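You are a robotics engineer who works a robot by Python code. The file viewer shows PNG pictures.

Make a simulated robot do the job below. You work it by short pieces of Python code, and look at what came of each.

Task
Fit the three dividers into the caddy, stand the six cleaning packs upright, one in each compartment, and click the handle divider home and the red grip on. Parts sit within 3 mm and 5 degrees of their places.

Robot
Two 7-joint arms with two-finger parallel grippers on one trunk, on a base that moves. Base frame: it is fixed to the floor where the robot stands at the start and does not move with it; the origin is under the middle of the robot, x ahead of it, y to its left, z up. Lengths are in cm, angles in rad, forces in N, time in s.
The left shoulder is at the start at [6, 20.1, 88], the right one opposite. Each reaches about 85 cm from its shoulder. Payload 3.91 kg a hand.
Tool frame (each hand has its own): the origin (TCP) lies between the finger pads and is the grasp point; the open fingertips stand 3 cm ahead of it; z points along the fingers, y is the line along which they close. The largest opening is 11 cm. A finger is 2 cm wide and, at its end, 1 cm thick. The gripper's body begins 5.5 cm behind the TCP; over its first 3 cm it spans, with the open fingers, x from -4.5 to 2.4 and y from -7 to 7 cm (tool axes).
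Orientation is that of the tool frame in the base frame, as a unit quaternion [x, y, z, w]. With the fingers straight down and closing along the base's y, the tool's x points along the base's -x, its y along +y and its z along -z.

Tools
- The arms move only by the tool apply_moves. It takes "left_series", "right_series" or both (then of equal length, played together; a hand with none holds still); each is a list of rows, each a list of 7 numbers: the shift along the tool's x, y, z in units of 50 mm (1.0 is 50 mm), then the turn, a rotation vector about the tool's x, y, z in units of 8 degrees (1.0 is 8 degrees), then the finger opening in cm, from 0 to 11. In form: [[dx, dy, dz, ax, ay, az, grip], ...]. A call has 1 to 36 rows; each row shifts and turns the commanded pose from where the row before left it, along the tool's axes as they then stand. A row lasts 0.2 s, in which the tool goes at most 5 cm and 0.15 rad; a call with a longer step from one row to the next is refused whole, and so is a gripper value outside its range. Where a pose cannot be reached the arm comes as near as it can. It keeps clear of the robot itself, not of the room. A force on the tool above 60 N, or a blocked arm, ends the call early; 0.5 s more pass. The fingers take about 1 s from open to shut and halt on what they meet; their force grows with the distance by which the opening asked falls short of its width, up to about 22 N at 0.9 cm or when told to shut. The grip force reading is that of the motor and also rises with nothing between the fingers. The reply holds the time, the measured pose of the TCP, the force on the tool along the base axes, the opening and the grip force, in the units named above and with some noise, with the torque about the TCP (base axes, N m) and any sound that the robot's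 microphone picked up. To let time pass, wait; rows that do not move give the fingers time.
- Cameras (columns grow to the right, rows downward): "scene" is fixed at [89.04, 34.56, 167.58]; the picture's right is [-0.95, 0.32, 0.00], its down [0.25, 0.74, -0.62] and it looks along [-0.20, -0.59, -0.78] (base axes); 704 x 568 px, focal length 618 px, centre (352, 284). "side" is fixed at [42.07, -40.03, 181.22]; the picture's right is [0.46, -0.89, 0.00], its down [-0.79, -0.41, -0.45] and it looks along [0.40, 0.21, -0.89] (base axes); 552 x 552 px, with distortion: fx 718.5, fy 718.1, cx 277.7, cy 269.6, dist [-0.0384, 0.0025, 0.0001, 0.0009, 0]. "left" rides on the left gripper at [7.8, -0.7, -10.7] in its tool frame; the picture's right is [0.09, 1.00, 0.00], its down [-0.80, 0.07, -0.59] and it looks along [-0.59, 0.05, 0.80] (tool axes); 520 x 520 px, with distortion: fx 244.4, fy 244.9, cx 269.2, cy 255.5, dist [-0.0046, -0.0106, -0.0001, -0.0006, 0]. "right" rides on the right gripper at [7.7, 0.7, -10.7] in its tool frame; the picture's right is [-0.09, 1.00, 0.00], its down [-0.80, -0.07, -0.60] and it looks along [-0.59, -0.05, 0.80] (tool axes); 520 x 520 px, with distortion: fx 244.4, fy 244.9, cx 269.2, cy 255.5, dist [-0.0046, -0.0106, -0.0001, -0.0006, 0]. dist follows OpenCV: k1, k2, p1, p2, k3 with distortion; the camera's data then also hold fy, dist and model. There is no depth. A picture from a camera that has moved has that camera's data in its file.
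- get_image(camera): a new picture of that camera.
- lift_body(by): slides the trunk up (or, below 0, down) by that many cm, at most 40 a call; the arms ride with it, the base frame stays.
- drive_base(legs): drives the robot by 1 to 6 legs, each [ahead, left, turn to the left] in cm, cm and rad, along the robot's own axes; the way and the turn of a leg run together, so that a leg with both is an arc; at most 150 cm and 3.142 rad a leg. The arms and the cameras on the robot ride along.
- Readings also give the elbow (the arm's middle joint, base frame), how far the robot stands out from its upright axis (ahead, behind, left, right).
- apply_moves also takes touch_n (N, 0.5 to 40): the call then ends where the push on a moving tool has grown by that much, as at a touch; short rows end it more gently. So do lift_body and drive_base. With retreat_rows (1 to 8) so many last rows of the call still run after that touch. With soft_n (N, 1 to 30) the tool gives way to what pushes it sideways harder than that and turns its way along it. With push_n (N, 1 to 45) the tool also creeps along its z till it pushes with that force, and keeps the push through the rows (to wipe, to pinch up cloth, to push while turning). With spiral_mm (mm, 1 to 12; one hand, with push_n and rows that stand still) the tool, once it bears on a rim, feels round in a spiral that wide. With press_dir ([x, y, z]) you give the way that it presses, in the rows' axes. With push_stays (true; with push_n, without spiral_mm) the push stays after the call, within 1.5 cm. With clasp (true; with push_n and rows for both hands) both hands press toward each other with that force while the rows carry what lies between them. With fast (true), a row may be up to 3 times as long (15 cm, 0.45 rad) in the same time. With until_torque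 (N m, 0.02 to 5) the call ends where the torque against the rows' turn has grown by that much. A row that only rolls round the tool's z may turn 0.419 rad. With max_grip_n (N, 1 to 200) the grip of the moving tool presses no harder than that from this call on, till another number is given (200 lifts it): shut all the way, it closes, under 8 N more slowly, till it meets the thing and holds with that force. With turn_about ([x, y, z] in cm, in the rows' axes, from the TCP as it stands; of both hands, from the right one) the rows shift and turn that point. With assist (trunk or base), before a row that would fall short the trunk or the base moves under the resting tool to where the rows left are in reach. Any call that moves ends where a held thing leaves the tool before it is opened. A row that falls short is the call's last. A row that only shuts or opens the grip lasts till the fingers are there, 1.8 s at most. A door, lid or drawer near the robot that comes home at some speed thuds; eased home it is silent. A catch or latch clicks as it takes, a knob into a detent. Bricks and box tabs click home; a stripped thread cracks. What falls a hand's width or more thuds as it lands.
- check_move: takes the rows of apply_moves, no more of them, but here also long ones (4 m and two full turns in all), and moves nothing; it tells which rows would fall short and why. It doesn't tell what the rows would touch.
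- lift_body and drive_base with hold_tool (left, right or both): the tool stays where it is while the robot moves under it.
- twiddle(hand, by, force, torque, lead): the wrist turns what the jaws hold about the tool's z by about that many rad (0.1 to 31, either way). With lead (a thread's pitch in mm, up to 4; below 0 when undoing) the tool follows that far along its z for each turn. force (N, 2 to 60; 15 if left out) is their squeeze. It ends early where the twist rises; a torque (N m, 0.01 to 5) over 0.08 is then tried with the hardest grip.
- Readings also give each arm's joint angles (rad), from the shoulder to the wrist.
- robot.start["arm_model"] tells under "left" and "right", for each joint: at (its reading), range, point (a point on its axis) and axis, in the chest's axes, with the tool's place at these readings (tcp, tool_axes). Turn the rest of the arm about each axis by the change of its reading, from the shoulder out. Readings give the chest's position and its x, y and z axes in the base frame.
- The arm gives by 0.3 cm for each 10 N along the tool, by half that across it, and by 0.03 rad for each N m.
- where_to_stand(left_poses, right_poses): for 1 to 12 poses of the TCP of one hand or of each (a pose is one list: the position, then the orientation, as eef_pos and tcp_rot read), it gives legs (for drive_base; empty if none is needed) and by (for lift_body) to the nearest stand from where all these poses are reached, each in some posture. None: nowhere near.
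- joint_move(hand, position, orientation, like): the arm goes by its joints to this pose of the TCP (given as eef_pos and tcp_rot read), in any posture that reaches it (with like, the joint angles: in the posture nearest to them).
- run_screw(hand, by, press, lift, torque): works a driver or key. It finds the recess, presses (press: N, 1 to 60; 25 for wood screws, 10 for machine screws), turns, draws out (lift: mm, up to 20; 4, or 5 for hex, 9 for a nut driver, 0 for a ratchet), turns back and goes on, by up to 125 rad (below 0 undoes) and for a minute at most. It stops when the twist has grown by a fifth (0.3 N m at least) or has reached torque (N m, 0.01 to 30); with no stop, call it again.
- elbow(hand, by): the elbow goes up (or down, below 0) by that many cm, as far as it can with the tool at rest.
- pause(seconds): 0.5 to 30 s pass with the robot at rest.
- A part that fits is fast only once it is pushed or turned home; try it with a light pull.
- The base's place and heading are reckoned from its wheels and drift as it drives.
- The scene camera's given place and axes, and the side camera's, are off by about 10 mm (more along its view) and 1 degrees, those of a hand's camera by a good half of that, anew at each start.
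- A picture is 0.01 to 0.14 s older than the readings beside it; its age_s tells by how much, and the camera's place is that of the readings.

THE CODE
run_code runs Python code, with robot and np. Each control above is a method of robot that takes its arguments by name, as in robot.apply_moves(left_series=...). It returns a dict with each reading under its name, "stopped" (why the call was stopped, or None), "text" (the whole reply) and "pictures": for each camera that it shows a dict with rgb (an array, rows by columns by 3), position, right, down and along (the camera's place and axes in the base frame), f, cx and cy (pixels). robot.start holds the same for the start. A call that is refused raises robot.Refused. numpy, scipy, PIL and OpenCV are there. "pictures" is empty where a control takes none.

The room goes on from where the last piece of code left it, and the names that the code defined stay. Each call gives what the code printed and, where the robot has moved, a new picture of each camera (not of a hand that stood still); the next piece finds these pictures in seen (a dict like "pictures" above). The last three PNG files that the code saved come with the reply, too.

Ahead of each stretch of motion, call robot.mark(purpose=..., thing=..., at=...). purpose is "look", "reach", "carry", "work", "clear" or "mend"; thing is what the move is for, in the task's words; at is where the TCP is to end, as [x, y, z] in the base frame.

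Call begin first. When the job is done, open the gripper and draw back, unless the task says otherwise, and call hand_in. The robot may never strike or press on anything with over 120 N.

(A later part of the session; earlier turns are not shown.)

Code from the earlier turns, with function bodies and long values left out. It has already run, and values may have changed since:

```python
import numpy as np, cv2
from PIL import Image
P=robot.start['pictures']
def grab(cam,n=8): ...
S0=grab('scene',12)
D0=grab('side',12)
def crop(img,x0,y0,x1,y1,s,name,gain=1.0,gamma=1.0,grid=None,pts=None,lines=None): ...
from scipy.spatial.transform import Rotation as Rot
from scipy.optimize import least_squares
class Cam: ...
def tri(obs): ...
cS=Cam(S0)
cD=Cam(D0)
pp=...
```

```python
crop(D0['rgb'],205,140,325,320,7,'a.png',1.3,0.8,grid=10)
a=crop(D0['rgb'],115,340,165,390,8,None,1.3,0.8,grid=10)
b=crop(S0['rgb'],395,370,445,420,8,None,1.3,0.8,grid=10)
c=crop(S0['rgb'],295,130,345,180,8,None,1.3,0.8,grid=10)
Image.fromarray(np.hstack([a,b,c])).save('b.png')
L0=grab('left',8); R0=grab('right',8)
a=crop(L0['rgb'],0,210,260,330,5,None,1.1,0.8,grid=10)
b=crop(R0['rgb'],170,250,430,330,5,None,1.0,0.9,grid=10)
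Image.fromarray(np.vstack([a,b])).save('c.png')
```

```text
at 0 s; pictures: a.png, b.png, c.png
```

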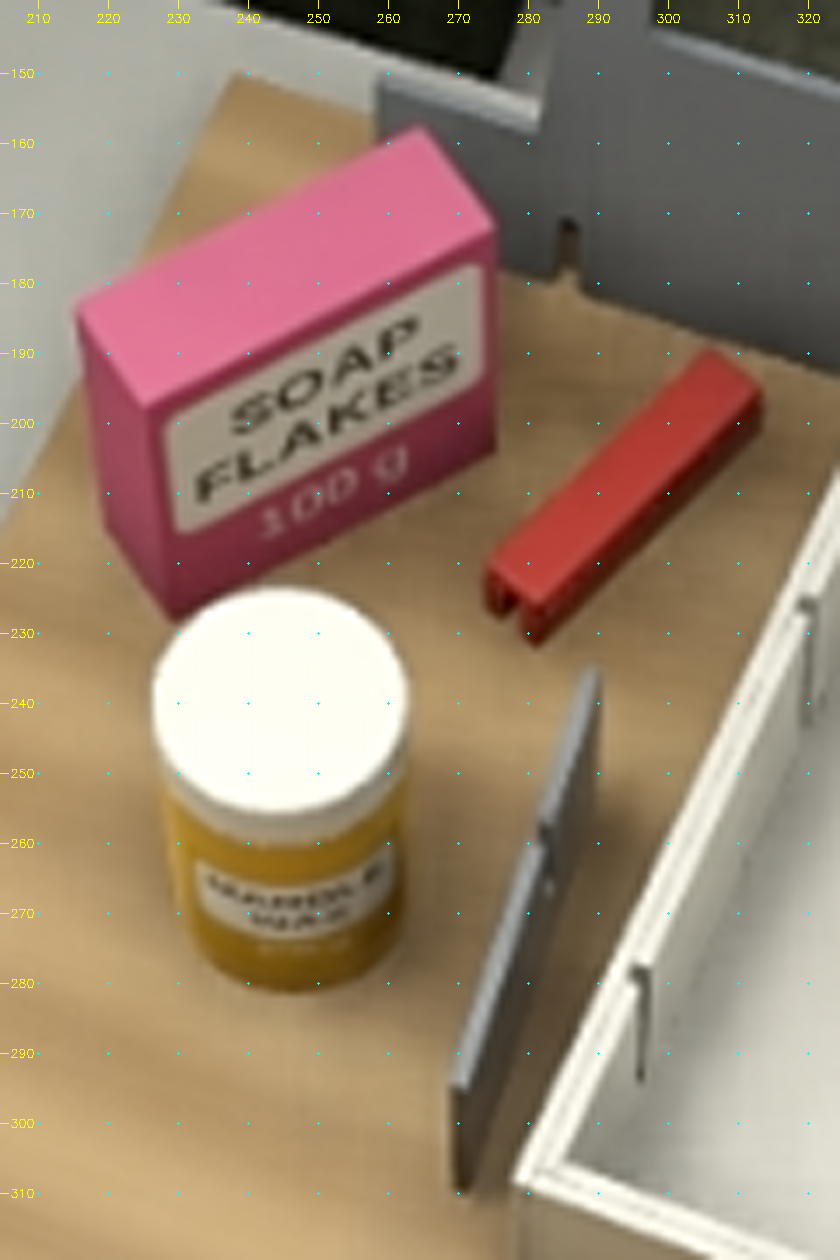

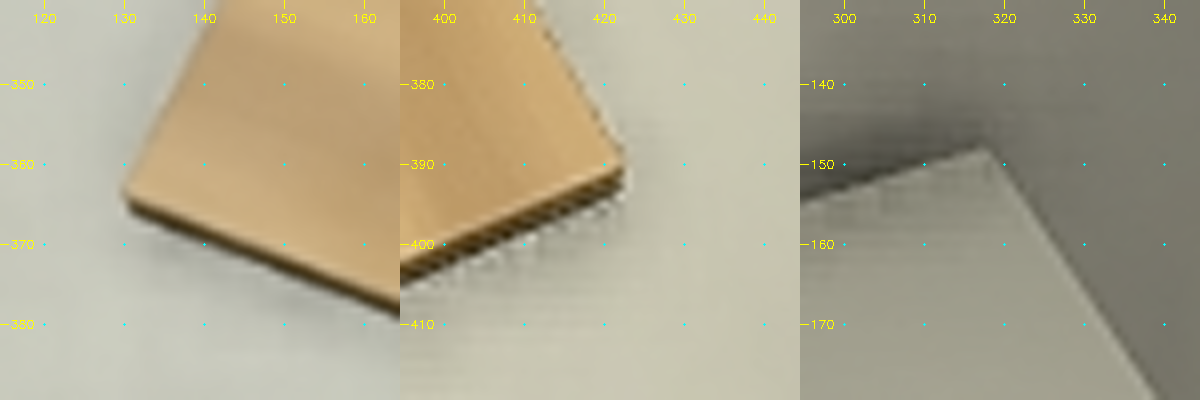

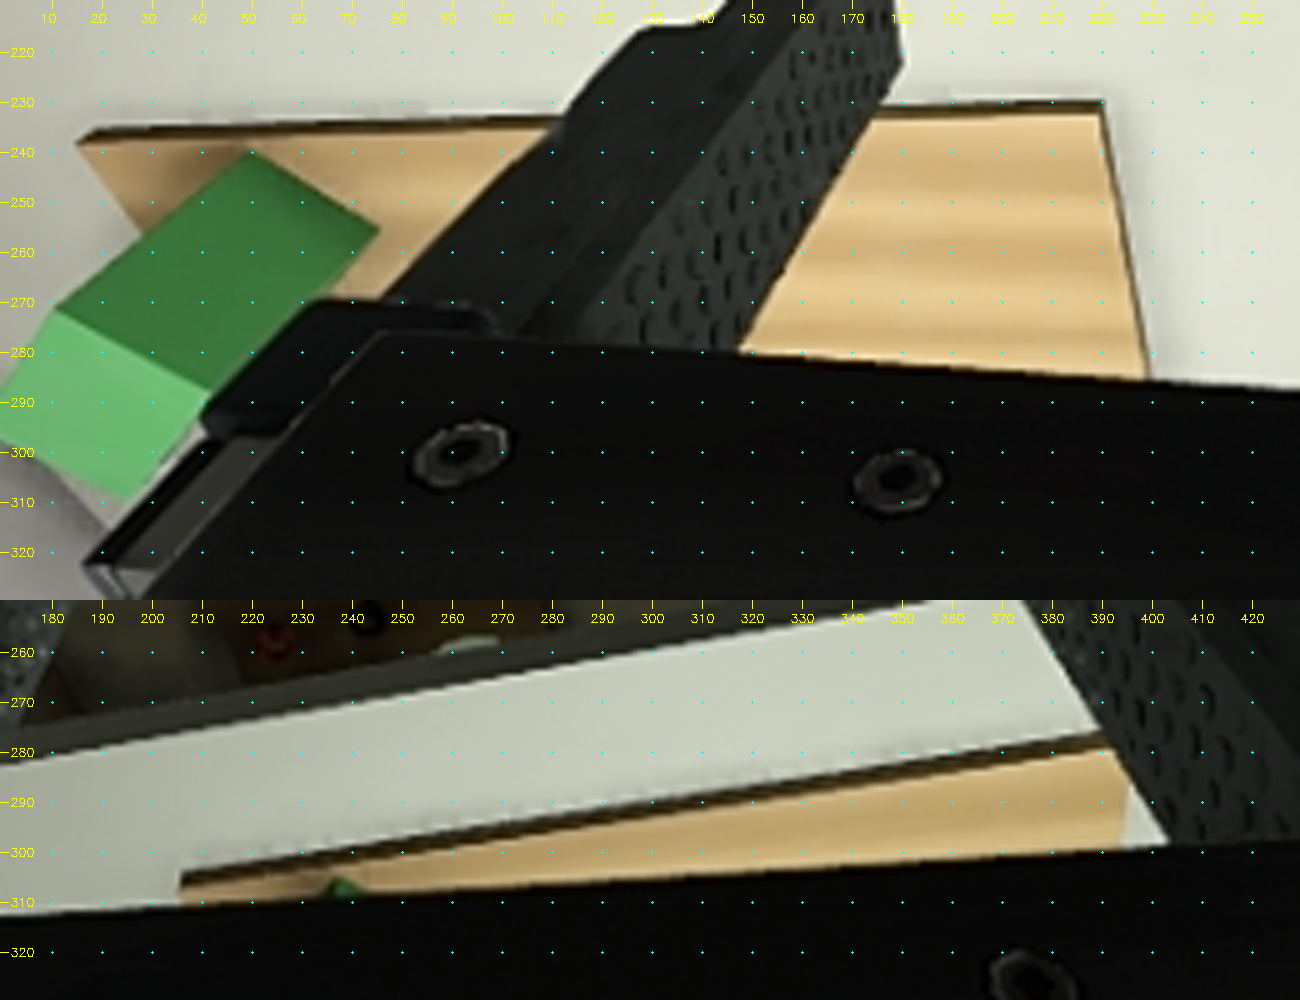

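```python
cL=Cam(L0); cR=Cam(R0)
def boxpt(b,sx,sy,z):
    x,y,a,l,w=b[:5]; c,s=np.cos(a),np.sin(a)
    return np.array([x+c*sx*l/2-s*sy*w/2,y+s*sx*l/2+c*sy*w/2,z])
OB=[ # obj,sx,sy,top,cam,uv
('board',-1,1,0,'S',(422.8,390)),('board',-1,1,0,'D',(129.8,363.7)),('board',-1,1,0,'L',(219.3,232.2)),
('board',-1,-1,0,'D',(399.8,466.3)),('board',-1,-1,0,'L',(14.8,238.8)),('board',-1,-1,0,'R',(205.5,307.5)),
('board',1,1,0,'S',(151,506.5)),('board',1,1,0,'D',(238.3,149.8)),('board',1,-1,0,'S',(90,281)),('board',1,-1,0,'D',(474,224.7)),
('cad',1,-1,1,'S',(129.8,297.6)),('cad',1,-1,1,'D',(402,211.3)),('cad',-1,-1,1,'S',(267.8,254.6)),('cad',-1,-1,1,'D',(351.5,336.3)),
('cad',-1,1,1,'S',(291.6,307)),('cad',-1,1,1,'D',(277.8,308.3)),('cad',1,1,1,'S',(145.3,356.3)),('cad',1,1,1,'D',(333.2,187.3)),
('cad',-1,1,0,'S',(293,328.5)),('cad',-1,1,0,'D',(278.5,324.6)),('cad',1,1,0,'S',(154.8,376)),('cad',-1,-1,0,'D',(347.5,351)),
('grn',1,-1,1,'S',(283,180)),('grn',-1,-1,1,'S',(328.5,197)),('grn',-1,1,1,'S',(313.3,217.5)),('grn',1,1,1,'S',(266.8,200.3)),
('grn',-1,1,0,'S',(315,255.3)),('grn',1,1,0,'S',(272,238)),('grn',-1,-1,0,'S',(329.7,234.5)),
('grn',1,-1,1,'D',(420.7,405)),('grn',-1,-1,1,'D',(357,426.2)),('grn',-1,1,1,'D',(343,388.5)),('grn',1,1,1,'D',(405.7,368.7)),
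('grn',-1,1,0,'D',(337.5,409)),('grn',-1,-1,0,'D',(350.7,444)),
('grn',-1,-1,0,'L',(49.5,239.7)),('grn',-1,1,0,'L',(75.7,255.3)),('grn',-1,-1,1,'L',(10.5,271.3)),('grn',1,1,1,'L',(25,309.5)),
('pnk',1,-1,1,'S',(174.3,390.3)),('pnk',-1,-1,1,'S',(238,403.3)),('pnk',-1,1,1,'S',(230.3,424.8)),('pnk',1,1,1,'S',(165.3,411)),
('pnk',1,1,0,'S',(180,439)),('pnk',-1,1,0,'S',(239,452)),('pnk',-1,-1,0,'S',(246,432)),
('pnk',1,-1,1,'D',(275.5,171.5)),('pnk',-1,-1,1,'D',(225.7,198)),('pnk',-1,1,1,'D',(215.3,183.7)),('pnk',1,1,1,'D',(264.5,157.5)),
('pnk',-1,1,0,'D',(219.5,215)),('pnk',-1,-1,0,'D',(229.3,228.7)),('pnk',1,-1,0,'D',(275.3,204)),
]
C0={'S':cS,'D':cD,'L':cL,'R':cR}
init={'board':[85,-25,.08,42,42,0],'cad':[90,-26,.08,22,11,6],'grn':[72,-38,-.8,8,5,10],'pnk':[98,-10,-.5,9,3,9]}
def unpack(v):
    cams={k:C0[k].adj(v[6*i:6*i+6]) for i,k in enumerate('SDLR')}
    zb=v[24]; ob={k:v[25+6*i:31+6*i] for i,k in enumerate(init)}
    return cams,zb,ob
def res(v):
    cams,zb,ob=unpack(v); r=[]
    for o,sx,sy,t,c,uv in OB:
        r+=list((cams[c].proj(boxpt(ob[o],sx,sy,zb+t*ob[o][5]))-uv)/0.4)
    for i,k in enumerate('SDLR'):
        s=1 if k in 'SD' else .55
        r+=list(v[6*i:6*i+3]/(1.0*s))+list(v[6*i+3:6*i+6]/(0.0175*s))
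    r.append(ob['board'][5])
    return np.array(r)
v0=np.r_[np.zeros(24),84,np.concatenate(list(init.values()))]
s=least_squares(res,v0); cams,zb,ob=unpack(s.x)
print(s.cost,zb); print(s.x[:24].reshape(4,6)); 
for k in ob: print(k,ob[k])
print(np.abs(s.fun[:2*len(OB)]).max()*.4, np.std(s.fun[:2*len(OB)])*.4)
cS1,cD1=cams['S'],cams['D']
pp={'div1 far':((221.6,351.7),(289.4,235.3)),'div1 near':((285.3,323),(270,294.5)),'div1 slot':((247.5,340.4),(282.2,258.5)),
'div2 y+':((116.3,311.3),(398.6,198.8)),'div2 y-':((104.8,262.3),(462.6,220.8)),'div2 slot':((109,280),(436.5,211.7)),
'hand top y+':((117.5,381),(289.8,117.3)),'hand top y-':((99.7,313),(360.5,138.8)),'hand end y+':((151.3,449.3),(258.3,150.8)),'hand end y-':((116,323.8),(384.6,191)),
'hand sh y+':((144.2,422.8),(281.5,158.3)),
'brown cap':((128,252),(437.7,219.5)),'purple cap':((176.5,233.7),(417,254)),'blue cap':((243.6,211.6),(394.8,321.3)),'jar':((262.3,358.7),(244.6,239.6)),
'red far y-':((156.3,388.7),(313.3,195.3)),'red far y+':((155.7,399),(306,189.2)),'red near y-':((210.5,385),(281,226.3)),
'grv far y-':((177.7,285.5),(383,248.5)),'grv near y-':((237.5,266.5),(361,303)),'grv end far':((139.7,319),(372.4,204)),'grv end near':((273.5,275.5),(322.7,321.3)),
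'grv far y+':((194.3,336.5),(320,225.6)),'grv near y+':((257,315.5),(296,278.5))}
PT={}
cad=ob['cad']
def loc(X,b): 
    c,s=np.cos(b[2]),np.sin(b[2]); d=X[:2]-b[:2]; return np.array([c*d[0]+s*d[1],-s*d[0]+c*d[1],X[2]-zb])
for k,(a,b) in pp.items():
    X,e=tri([(cS1,a),(cD1,b)]); PT[k]=X; print(k,X,loc(X,cad),e)
print('table', cS1.atz((318,148),zb-.6), cS1.atz((500,420),zb-.6), cS1.atz((58,229),zb-.6), cD1.atz((30,390),zb-.6), cD1.atz((470,550),zb-.6))
```

```text
30.084343477121596 81.27554363698019
[[-0.777 -0.716 -1.116  0.037  0.007  0.005]
 [-0.302 -0.642  1.525  0.007 -0.     0.008]
 [ 0.485  0.25   0.124  0.005 -0.005 -0.   ]
 [-0.159  0.16  -0.247  0.003  0.005  0.001]]
board [ 86.322 -21.878   0.121  41.921  41.895  -0.   ]
cad [ 90.731 -24.829   0.091  22.592  11.31    6.204]
grn [ 72.666 -39.045  -0.771   8.909   5.323   9.817]
pnk [94.782 -6.024 -0.521  8.944  3.117  9.32 ]
0.7064330537971841 0.2684583756559118
div1 far [ 90.751 -15.891  86.97 ] [0.829 8.9   5.695] [array([0.1, 0. ]), array([ 0.1, -0.1])]
div1 near [ 80.538 -18.019  86.919] [-9.534  7.706  5.643] [array([0., 0.]), array([ 0., -0.])]
div1 slot [ 86.712 -16.763  86.83 ] [-3.271  8.397  5.555] [array([-0.1, -0. ]), array([-0.,  0.])]
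div2 y+ [104.828 -27.986  86.781] [13.753 -4.421  5.505] [array([0.2, 0.1]), array([ 0.1, -0.1])]
div2 y- [105.718 -38.401  86.823] [ 13.696 -14.873   5.548] [array([-0.1, -0. ]), array([-0.1,  0.1])]
div2 slot [105.268 -34.223  87.071] [ 13.627 -10.671   5.795] [array([0.4, 0.1]), array([ 0.3, -0.3])]
hand top y+ [103.503  -9.135  97.352] [14.141 14.473 16.076] [array([-0., -0.]), array([-0.,  0.])]
hand top y- [104.8   -20.194  97.36 ] [14.431  3.342 16.085] [array([-0.2, -0.1]), array([-0.1,  0.1])]
hand end y+ [102.515  -3.94   86.897] [13.628 19.736  5.621] [array([0., 0.]), array([ 0., -0.])]
hand end y- [105.017 -25.473  87.002] [14.169 -1.935  5.727] [array([0.3, 0.1]), array([ 0.2, -0.2])]
hand sh y+ [102.949  -8.019  86.927] [13.691 15.635  5.651] [array([0.1, 0. ]), array([ 0., -0.])]
brown cap [101.079 -35.175  91.512] [  9.369 -11.24   10.236] [array([-0., -0.]), array([-0.,  0.])]
purple cap [ 93.177 -34.883  93.473] [  1.525 -10.234  12.197] [array([0.1, 0. ]), array([ 0.1, -0.1])]
blue cap [ 82.23  -36.309  93.594] [ -9.505 -10.662  12.318] [array([0.1, 0.1]), array([ 0.1, -0.1])]
jar [ 85.424 -11.15   90.009] [-4.046 14.104  8.733] [array([0., 0.]), array([ 0., -0.])]
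red far y- [101.25  -14.872  83.208] [11.378  8.963  1.933] [array([0.3, 0.1]), array([ 0.2, -0.2])]
red far y+ [101.629 -13.249  83.252] [11.902 10.545  1.976] [array([-0.3, -0.1]), array([-0.2,  0.2])]
red near y- [ 93.497 -12.996  83.317] [ 3.826 11.534  2.042] [array([0.4, 0.1]), array([ 0.3, -0.2])]
grv far y- [ 95.045 -29.577  87.512] [ 3.866 -5.119  6.237] [array([-0.1, -0. ]), array([-0.,  0.])]
grv near y- [ 85.266 -30.491  87.575] [-5.955 -5.143  6.299] [array([-0., -0.]), array([-0.,  0.])]
grv end far [101.451 -24.867  87.618] [10.672 -1.008  6.342] [array([-0., -0.]), array([-0.,  0.])]
grv end near [ 80.109 -26.896  87.623] [-10.765  -1.097   6.348] [array([0.3, 0.1]), array([ 0.3, -0.2])]
grv far y+ [ 94.14  -19.372  87.531] [3.889 5.126 6.256] [array([-0.2, -0.1]), array([-0.1,  0.1])]
grv near y+ [ 84.396 -20.294  87.475] [-5.898  5.09   6.199] [array([-0.1, -0. ]), array([-0.1,  0.1])]
table [ 62.734 -61.899  80.676] [53.675  4.26  80.676] [114.514 -54.477  80.676] [52.613  7.423 80.676] [ 62.404 -58.1    80.676]
at 0 s; pictures: none, as the robot has not moved
```

```python
def ortho(c,z,x0,x1,y0,y1,s,name,gain=1,gamma=1,grid=10):
    xs=np.arange(x1,x0,-1/s); ys=np.arange(y1,y0,-1/s)
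    X,Y=np.meshgrid(xs,ys,indexing='ij'); Pp=np.stack([X,Y,np.full_like(X,z)],-1)
    uv=c.proj(Pp).astype(np.float32)
    Yc=(Pp-c.pos)@c.R.T; bad=(Yc[...,2]<=0)|(np.hypot(Yc[...,0],Yc[...,1])>1.7*Yc[...,2])
    uv[bad]=-10
    im=cv2.remap(c.img.astype(np.float32),uv[...,0],uv[...,1],cv2.INTER_CUBIC)
    im=np.ascontiguousarray((np.clip(im/255*gain,0,1)**gamma*255).astype(np.uint8))
    if grid:
        for x in np.arange(np.ceil(x0/grid)*grid,x1,grid):
            r=int(round((x1-x)*s)); cv2.putText(im,'%g'%x,(0,r+4),0,.4,(255,255,0),1)
            for y in np.arange(np.ceil(y0/grid)*grid,y1,grid):
                cv2.circle(im,(int(round((y1-y)*s)),r),1,(0,255,255),-1)
        for y in np.arange(np.ceil(y0/grid)*grid,y1,grid): cv2.putText(im,'%g'%y,(int((y1-y)*s)-10,12),0,.4,(255,255,0),1)
    if name: Image.fromarray(im).save(name)
    return im
a=ortho(cD1,zb-.6,30,140,-80,50,5,None,1.2,.7); b=ortho(cS1,zb-.6,30,140,-80,50,5,None,1.2,.7)
Image.fromarray(np.hstack([a,b])).save('a.png')
a=ortho(cams['L'],0,-10,100,-80,50,5,None,1.2,.6); b=ortho(cams['R'],0,-10,100,-80,50,5,None,1.2,.6)
c=ortho(cS1,0,-10,100,-80,50,5,None,1.5,.5); d=ortho(cS1,25,-10,100,-80,50,5,None,1.5,.5)
Image.fromarray(np.vstack([np.hstack([a,b]),np.hstack([c,d])])).save('b.png')
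crop(S0['rgb'],400,0,704,568,2,'c.png',2,.55,grid=50)
def quat(R): return list(Rot.from_matrix(R).as_quat())
def Rdown(yaw,tilt=0,roll=0):
    # yaw: heading of -x tool axis (away from camera); tilt>0: fingers lean forward along that heading
    R0=np.diag([-1.,1,-1])
    return Rot.from_euler('z',yaw).as_matrix()@Rot.from_euler('y',-tilt).as_matrix()@Rot.from_euler('x',roll).as_matrix()@R0
for poses in ([[105.3,-33,88]+quat(Rdown(np.pi/2+.09))],[[104,-14.7,98]+quat(Rdown(np.pi/2+.12))],[[91,-25,98]+quat(Rdown(.12))]):
    print(robot.where_to_stand(right_poses=poses)['text'])
    print(robot.where_to_stand(left_poses=poses)['text'])
```

```text
legs: [[30.0, -30.0, 0.0], [0.0, 0.0, 1.047]]
by: 20.0
legs: [[30.0, -30.0, 0.0], [0.0, 0.0, -1.047]]
by: 20.0
legs: [[30.0, -30.0, 0.0], [0.0, 0.0, 1.571]]
by: 20.0
legs: [[30.0, -30.0, 0.0], [0.0, 0.0, -1.047]]
by: 20.0
legs: [[30.0, -30.0, 0.0], [0.0, 0.0, 0.524]]
by: 20.0
legs: [[30.0, -30.0, 0.0], [0.0, 0.0, -0.262]]
by: 20.0
at 0 s; pictures: scene, side, a.png, b.png, c.png
```

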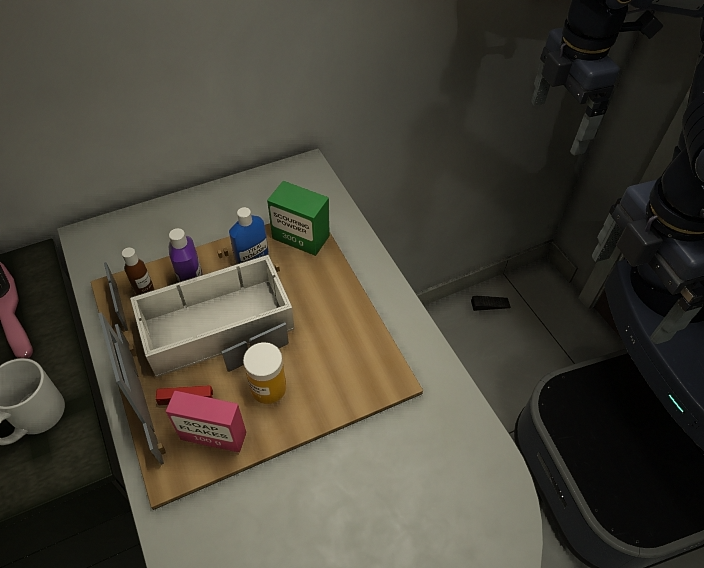

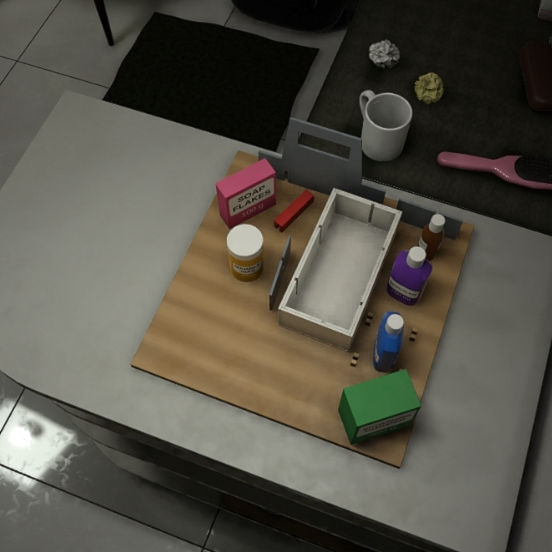

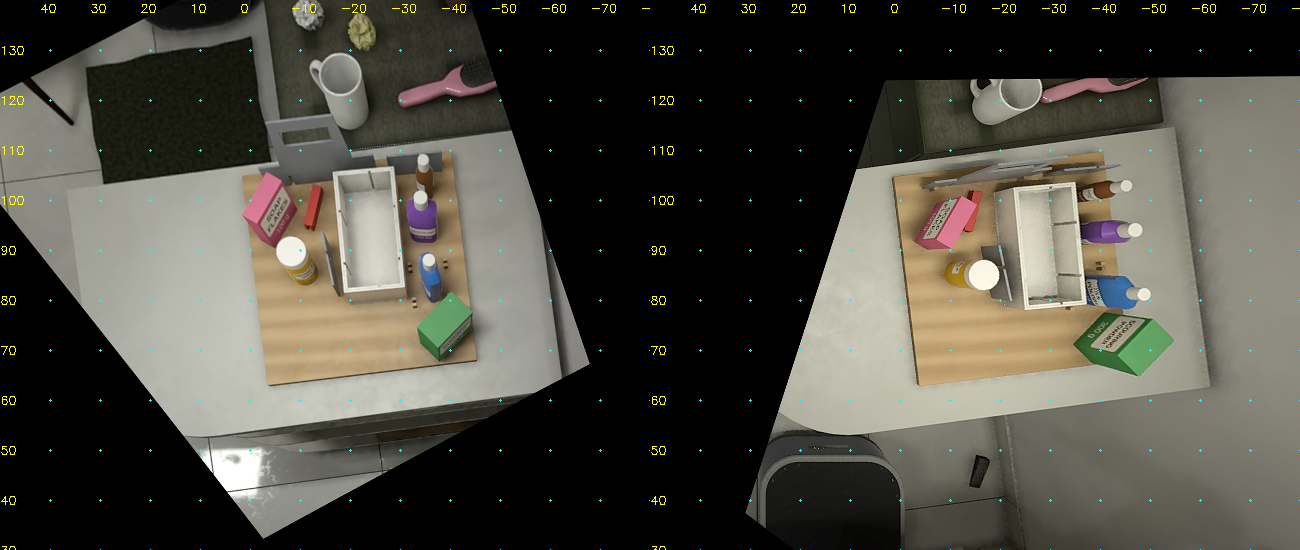

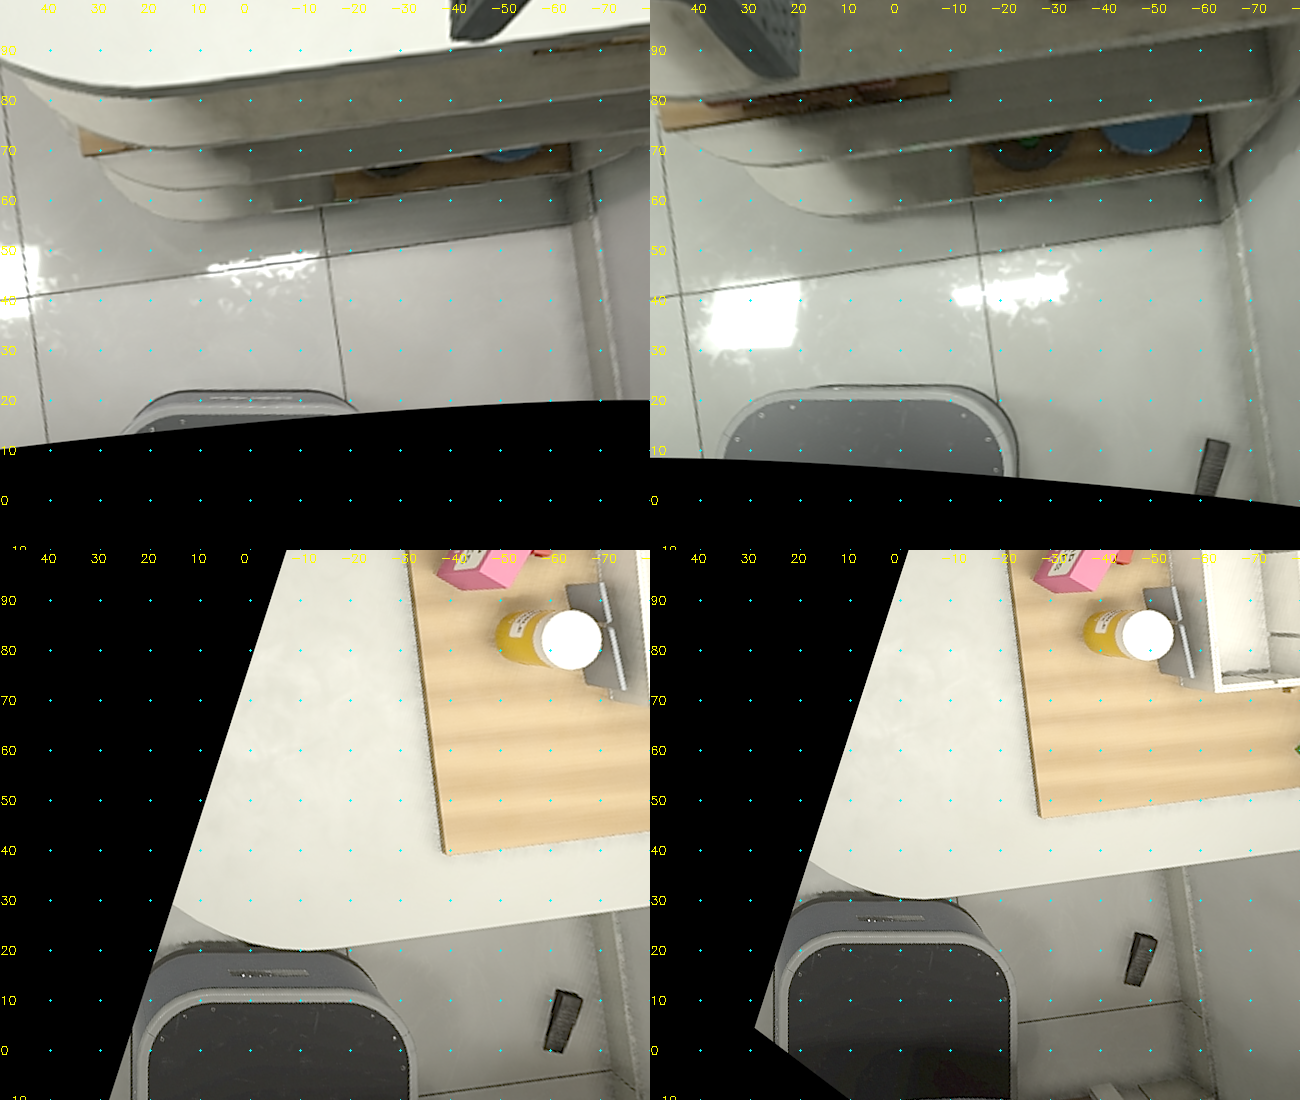

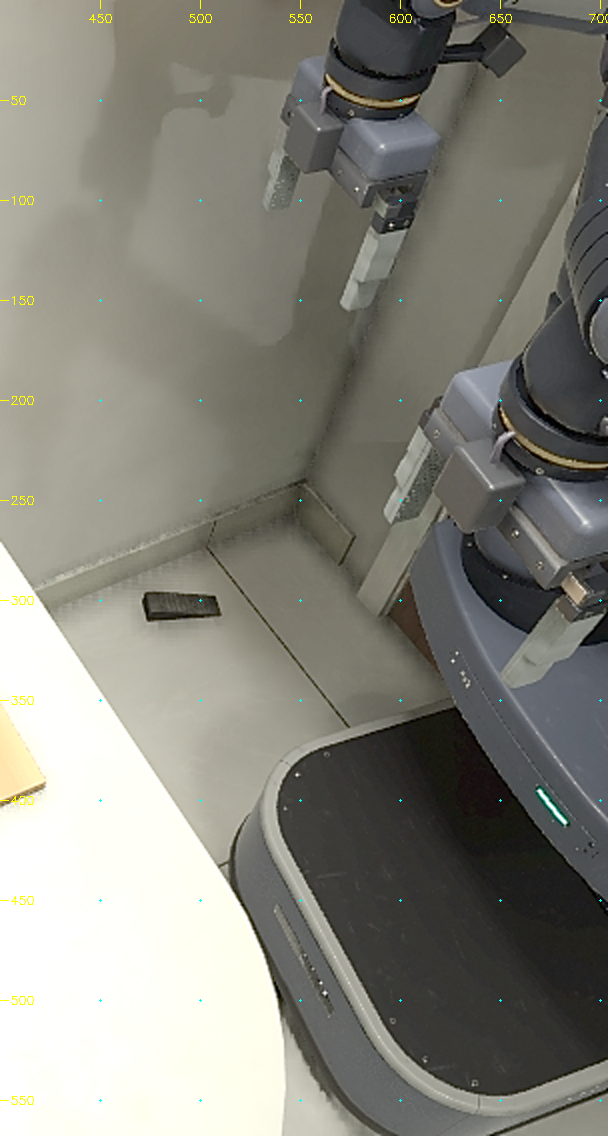

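```python
AM=robot.start['arm_model']['right']
q0=np.array(AM['at']); QR=np.array(AM['range']); JP=np.array(AM['point']); JA=np.array(AM['axis']); JA/=np.linalg.norm(JA,axis=1)[:,None]
def fk(q):
    R=np.eye(3); t=np.zeros(3); pts=[]
    for i in range(7):
        pts.append(R@JP[i]+t)
        Ri=Rot.from_rotvec(JA[i]*(q[i]-q0[i])).as_matrix()
        t=t+R@(JP[i]-Ri@JP[i]); R=R@Ri
    return R@np.array(AM['tcp'])+t,R@np.array(AM['tool_axes']).T,np.array(pts)
def ik(p,R,chest,Rc,qi):
    pl=Rc.T@(p-chest); Rl=Rc.T@R
    def f(q):
        a,b,_=fk(q); return np.r_[a-pl,30*Rot.from_matrix(b@Rl.T).as_rotvec(),0.05*q[2]]
    s=least_squares(f,np.clip(qi,QR[:,0]+.01,QR[:,1]-.01),bounds=(QR[:,0],QR[:,1])); return s.x,np.linalg.norm(s.fun[:6])
th=.125; U=np.array([np.cos(th),np.sin(th)]); V=np.array([-np.sin(th),np.cos(th)])
key={'div1':([85.6,-17,88.3],Rdown(.2)),'near':([84.8,-25.4,95],Rdown(-1.48)),'div2':([105.3,-33.2,88.3],Rdown(-1.48)),'div2up':([105.3,-33.2,102],Rdown(-1.48)),
'hand':([104,-14.7,97],Rdown(-1.45)),'handup':([104,-14.7,110],Rdown(-1.45)),'handin':([90.8,-25.9,106],Rdown(.09)),
'grn':([72.7,-39,92],Rdown(.8,-.15)),'grnup':([72.7,-39,105],Rdown(.8,-.15)),'grn2':([72.7,-39,92],Rdown(-2.34,.35)),'grnin':([89.5,-23,100],Rdown(1.66,-.15)),
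'pnk':([94.8,-6,91.5],Rdown(1.05,.4)),'pnkin':([90,-28,110],Rdown(1.66,.4)),'red':([97.6,-13,85],Rdown(-.24))}
for u0,v0_,hd,lift in [(26,-28,1.571,22)]:
    xy=u0*U+v0_*V; chest=np.r_[xy,87.9+lift]; Rc=Rot.from_euler('z',th+hd).as_matrix(); print(xy)
    for k,(p,R) in key.items():
        q,e=ik(np.array(p,float),R,chest,Rc,np.array([1.6,.7,0,1.2,0,1.2,0])); print(k,q,round(e,3),Rc@fk(q)[2][3]+chest)
for nm,c,uvs in [('S',cS1,[(516,432),(523,415),(530,395),(552,372),(590,362),(626,352),(535,480),(560,530),(600,550)])]:
    for uv in uvs: print(uv,c.atz(uv,5),c.atz(uv,20))
for uv in [(330,62),(290,55),(275,25),(420,40)]: print('R',uv,cams['R'].atz(uv,5),cams['R'].atz(uv,20))
for uv in [(270,26),(220,18),(325,14)]: print('L',uv,cams['L'].atz(uv,5),cams['L'].atz(uv,20))
crop(R0['rgb'],140,0,520,310,3,'a.png',1.3,0.6,grid=20)
crop(L0['rgb'],0,0,400,240,3,'b.png',1.3,0.6,grid=20)
```

```text
[ 29.288 -24.54 ]
div1 [ 1.725  0.35  -0.     1.927  0.103  0.521 -0.309] 0.0 [ 70.156 -15.303 135.857]
near [ 1.987  0.206 -0.     1.899  0.208  0.725  1.055] 0.0 [ 65.966 -16.86  138.856]
div2 [ 2.007  0.868 -0.     0.842  0.16   1.117  1.122] 0.0 [ 79.043 -23.355 122.467]
div2up [ 2.045  0.692 -0.     0.738  0.158  1.4    1.129] 0.0 [ 76.437 -22.627 127.811]
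hand [ 1.68   0.58  -0.     1.062  0.039  1.152  1.456] 0.0 [ 75.507 -14.87  130.19 ]
handup [ 1.691  0.462 -0.     0.849  0.04   1.483  1.459] 0.0 [ 72.93  -14.973 133.242]
handin [ 1.999  0.146 -0.     1.55   0.156  1.129 -0.437] 0.0 [ 64.265 -16.312 139.827]
grn [ 2.251  0.3   -0.183  2.06   0.301  0.581 -1.743] 0.0 [ 67.461 -20.18  137.621]
grnup [ 2.251  0.001 -0.271  1.94   0.158  0.993 -1.683] 0.0 [ 59.987 -14.818 141.69 ]
grn2 [ 2.251  0.307 -0.037  2.039 -0.187  0.607  1.933] 0.0 [ 67.631 -20.313 137.484]
grnin [ 1.824  0.165  0.     1.73  -0.081  0.878 -1.721] 0.0 [ 64.993 -15.567 139.424]
pnk [ 1.622  0.398  0.     1.719  0.698  0.551 -1.551] 0.0 [ 71.352 -14.036 134.729]
pnkin [ 2.251  0.246 -0.003  1.372  0.535  1.52  -2.316] 0.0 [ 66.22  -19.225 138.55 ]
red [ 1.633  0.639 -0.     1.415  0.029  0.739  0.285] 0.0 [ 76.599 -13.946 128.554]
(516, 432) [ 20.505 -17.24    5.   ] [ 26.8   -12.495  20.   ]
(523, 415) [ 16.25 -21.23   5.  ] [ 22.94  -16.114  20.   ]
(530, 395) [ 11.387 -26.22    5.   ] [ 18.528 -20.64   20.   ]
(552, 372) [  1.554 -30.977   5.   ] [  9.609 -24.955  20.   ]
(590, 362) [-11.087 -30.533   5.   ] [ -1.857 -24.552  20.   ]
(626, 352) [-23.459 -30.262   5.   ] [-13.08  -24.306  20.   ]
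(535, 480) [21.911 -3.555  5.   ] [28.075 -0.081 20.   ]
(560, 530) [21.982  9.814  5.   ] [28.139 12.047 20.   ]
(600, 550) [14.867 17.125  5.   ] [21.685 18.678 20.   ]
R (330, 62) [24.015 -4.047  5.   ] [24.393 -7.064 20.   ]
R (290, 55) [ 20.765 -18.722   5.   ] [ 21.569 -19.816  20.   ]
R (275, 25) [ 12.053 -23.56    5.   ] [ 13.999 -24.02   20.   ]
R (420, 40) [19.894 27.959  5.   ] [20.812 20.748 20.   ]
L (270, 26) [23.128  3.393  5.   ] [24.899  3.435 20.   ]
L (220, 18) [ 22.533 -14.291   5.   ] [ 24.38  -11.994  20.   ]
L (325, 14) [18.085 22.248  5.   ] [20.499 19.886 20.   ]
at 0 s; pictures: a.png, b.png
```

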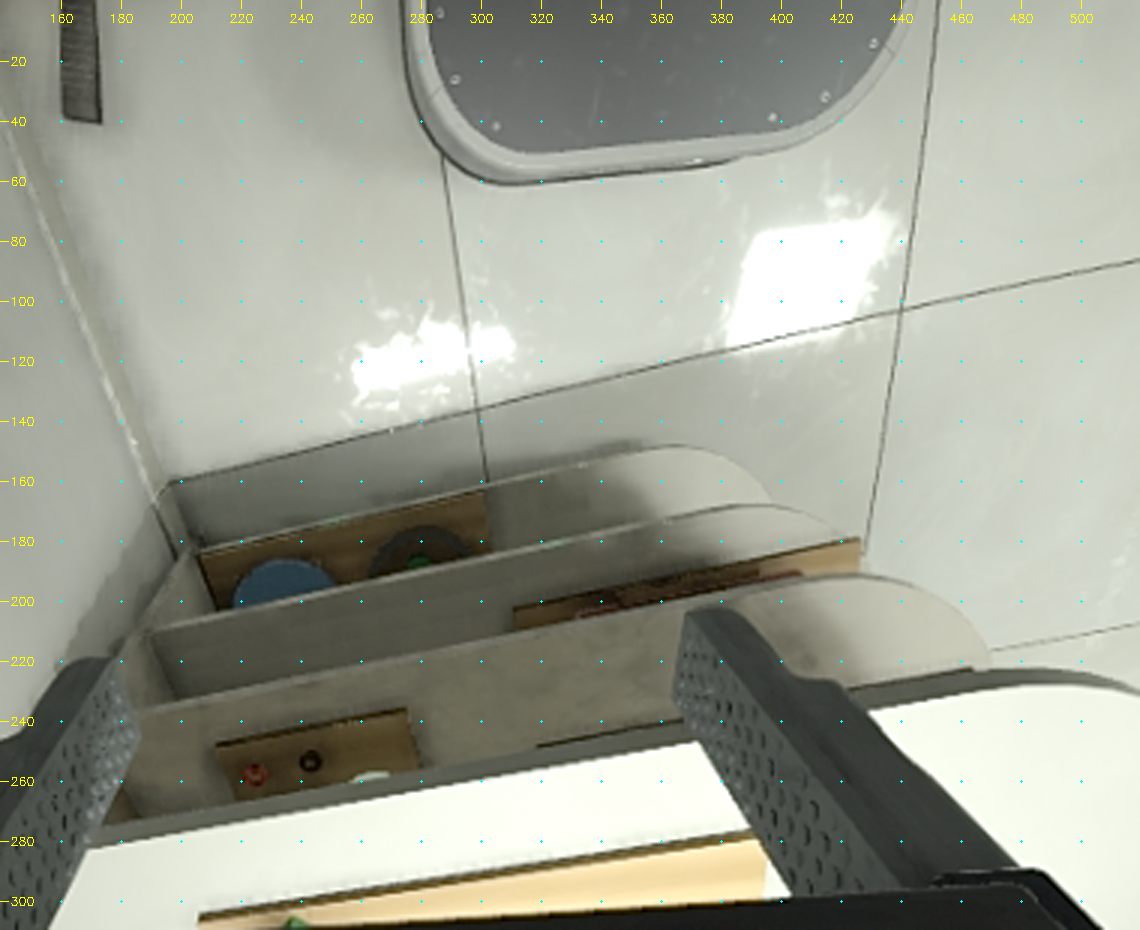

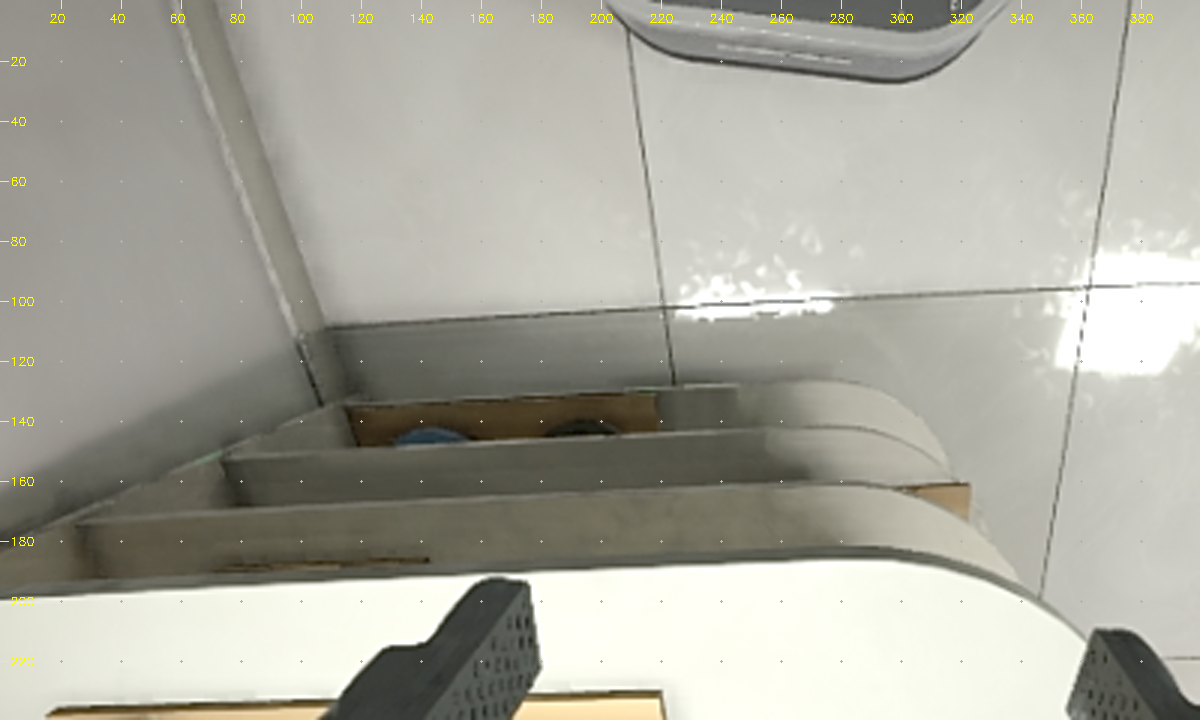

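```python
for uv in [(549,258),(571,283),(579,299),(588,308),(596,306),(618,333),(473,308),(509,306),(425,312),(505,275)]: 
    X=cS1.atz(uv,0); print(uv,X,X[:2]@U,X[:2]@V)
crop(S0['rgb'],500,150,704,400,5,'c.png',3,.6,grid=20)
for u0,v0_,hd,lift in [(24,-29,1.31,22)]:
    xy=u0*U+v0_*V; chest=np.r_[xy,87.9+lift]; Rc=Rot.from_euler('z',th+hd).as_matrix(); print(xy)
    for k,(p,R) in key.items():
        q,e=ik(np.array(p,float),R,chest,Rc,np.array([1.6,.7,0,1.2,0,1.2,0])); print(k,q,round(e,3),Rc@fk(q)[2][3]+chest)
```

```text
(549, 258) [-22.437 -73.377   0.   ] -31.409689344315712 -70.00691392176422
(571, 283) [-24.223 -61.387   0.   ] -31.687458889380963 -57.88768335968692
(579, 299) [-23.364 -54.689   0.   ] -29.999511380619165 -51.349099890505016
(588, 308) [-24.321 -50.584   0.   ] -30.437649228499875 -47.15674832266323
(596, 306) [-27.289 -50.493   0.   ] -33.37170951539802 -46.696310600241645
(618, 333) [-28.422 -39.128   0.   ] -33.07823531341224 -35.279256287009524
(473, 308) [ 12.    -61.963   0.   ] 4.180631565486215 -62.97602776160725
(509, 306) [  0.297 -59.133   0.   ] -7.077575177822483 -58.70902887710874
(425, 312) [ 27.67  -65.217   0.   ] 19.322890983417658 -68.15783838968999
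(505, 275) [ -4.267 -71.191   0.   ] -13.109749297282162 -70.10359752686635
[ 27.428 -25.782]
div1 [ 1.271  0.373  0.     1.898 -0.2    0.544  0.119] 0.0 [ 70.245 -22.056 135.485]
near [ 1.501  0.167 -0.     1.925 -0.039  0.701  1.44 ] 0.0 [ 64.694 -24.586 139.336]
div2 [ 1.619  0.798 -0.     0.927  0.017  1.068  1.29 ] 0.0 [ 78.462 -28.032 123.835]
div2up [ 1.624  0.612 -0.     0.83   0.017  1.351  1.291] 0.0 [ 75.403 -27.467 129.307]
hand [ 1.261  0.622 -0.     1.006 -0.114  1.182  1.65 ] 0.0 [ 75.712 -20.417 129.331]
handup [ 1.232  0.513 -0.     0.784 -0.116  1.514  1.641] 0.0 [ 73.422 -20.594 132.254]
handin [ 1.495  0.106  0.     1.576 -0.03   1.112 -0.141] 0.0 [ 62.856 -24.461 140.307]
grn [ 1.953  0.156  0.     2.175 -0.036  0.526 -1.267] 0.0 [ 63.698 -26.816 139.649]
grnup [ 2.022 -0.18  -0.     2.047  0.002  0.987 -1.366] 0.0 [ 54.68  -20.959 143.054]
grn2 [ 1.818  0.197 -0.     2.129 -0.401  0.653  2.307] 0.0 [ 65.096 -26.668 138.894]
grnin [ 1.335  0.171  0.     1.719 -0.29   0.931 -1.397] 0.0 [ 64.797 -23.638 139.324]
pnk [ 1.188  0.447  0.     1.664  0.378  0.462 -1.161] 0.0 [ 71.81  -20.442 133.945]
pnkin [ 1.779  0.132  0.     1.46   0.439  1.401 -2.115] 0.0 [ 63.39  -25.73  139.939]
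red [ 1.233  0.682  0.     1.358 -0.164  0.778  0.541] 0.0 [ 76.684 -19.477 127.724]
at 0 s; pictures: c.png
```

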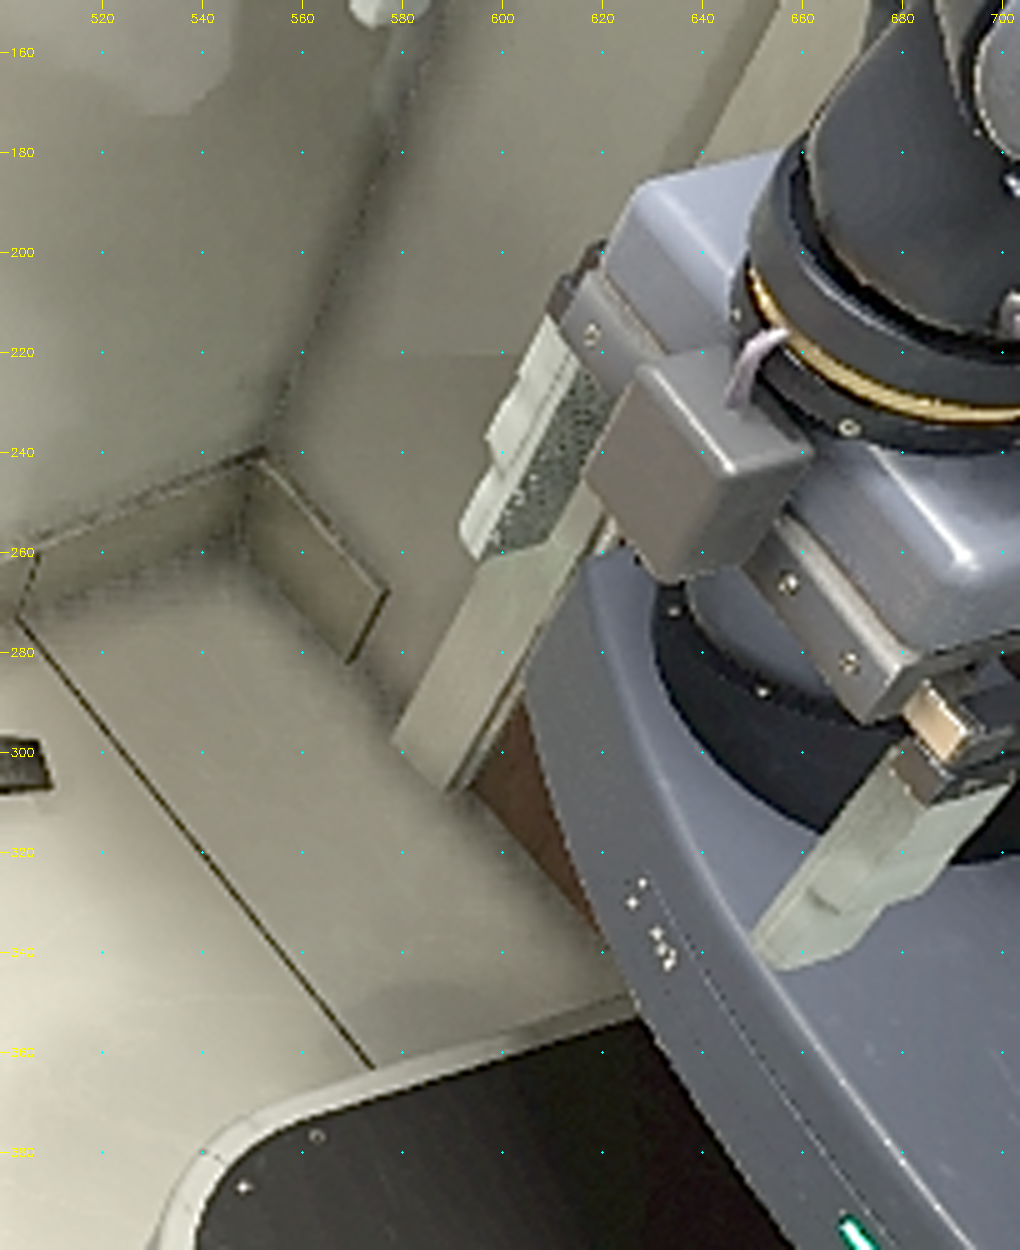

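```python
robot.mark(purpose='reach',thing='first cross divider',at=[85.6,-17,88.3])
r=robot.lift_body(by=22); print(r['text'])
r=robot.drive_base(legs=[[12,-12,0],[-2.0,-15.6,1.435]]); print(r['text'])
```

```text
clock: 3.0
left_eef_pos: [44.43, 4.26, 133.72]
left_tcp_rot: [0.0, 1.0, 0.001, 0.0]
left_ft_force: [-0.7, -0.2, -0.3]
left_torque: [-0.01, 0.03, -0.01]
left_grip_width: 10.97
left_gripper_force: 0.0
left_joint angles: [-0.77, 0.581, -0.241, 0.745, -0.183, 2.009, 0.494]
left_elbow: [19.25, 17.54, 141.1]
right_eef_pos: [34.83, -27.93, 131.01]
right_tcp_rot: [0.0, 1.0, 0.002, -0.001]
right_ft_force: [-1.2, -0.7, -0.2]
right_torque: [0.01, 0.0, 0.03]
right_grip_width: 11.03
right_gripper_force: 0.0
right_joint angles: [-0.199, -0.021, 0.038, 1.337, -0.356, 1.892, 0.136]
right_elbow: [5.11, -31.84, 141.75]
trunk travel left (down, up): [-54.4, 4.6]
robot x, y, heading: [-0.12, -0.04, -0.001]
stands out: [49.6, 28.7, 29.8, 38.6]
chest position: [0.2, -0.02, 109.89]
chest axes: [[1.0, 0.0, -0.0015], [0.0, 1.0, 0.0007], [0.0015, -0.0007, 1.0]]
clock: 8.1
left_eef_pos: [23.59, 20.61, 133.79]
left_tcp_rot: [-0.643, 0.766, 0.001, 0.0]
left_ft_force: [0.0, 0.5, -0.4]
left_torque: [0.04, 0.05, 0.06]
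left_grip_width: 10.97
left_gripper_force: 0.0
left_joint angles: [-0.771, 0.583, -0.241, 0.742, -0.182, 2.012, 0.494]
left_elbow: [6.09, -1.76, 141.2]
right_eef_pos: [53.52, 5.69, 131.18]
right_tcp_rot: [-0.643, 0.765, 0.001, -0.001]
right_ft_force: [0.4, 0.5, -0.1]
right_torque: [0.06, 0.0, 0.0]
right_grip_width: 11.03
right_gripper_force: 0.1
right_joint angles: [-0.201, -0.019, 0.04, 1.333, -0.358, 1.895, 0.138]
right_elbow: [52.25, -24.04, 141.59]
trunk travel left (down, up): [-54.4, 4.6]
robot x, y, heading: [19.88, -23.73, 1.399]
stands out: [49.5, 28.7, 29.8, 38.7]
chest position: [20.08, -23.72, 109.96]
chest axes: [[0.1712, 0.9852, -0.0013], [-0.9852, 0.1712, 0.0008], [0.001, 0.0011, 1.0]]
at 8 s; pictures: scene, right, left, side
```

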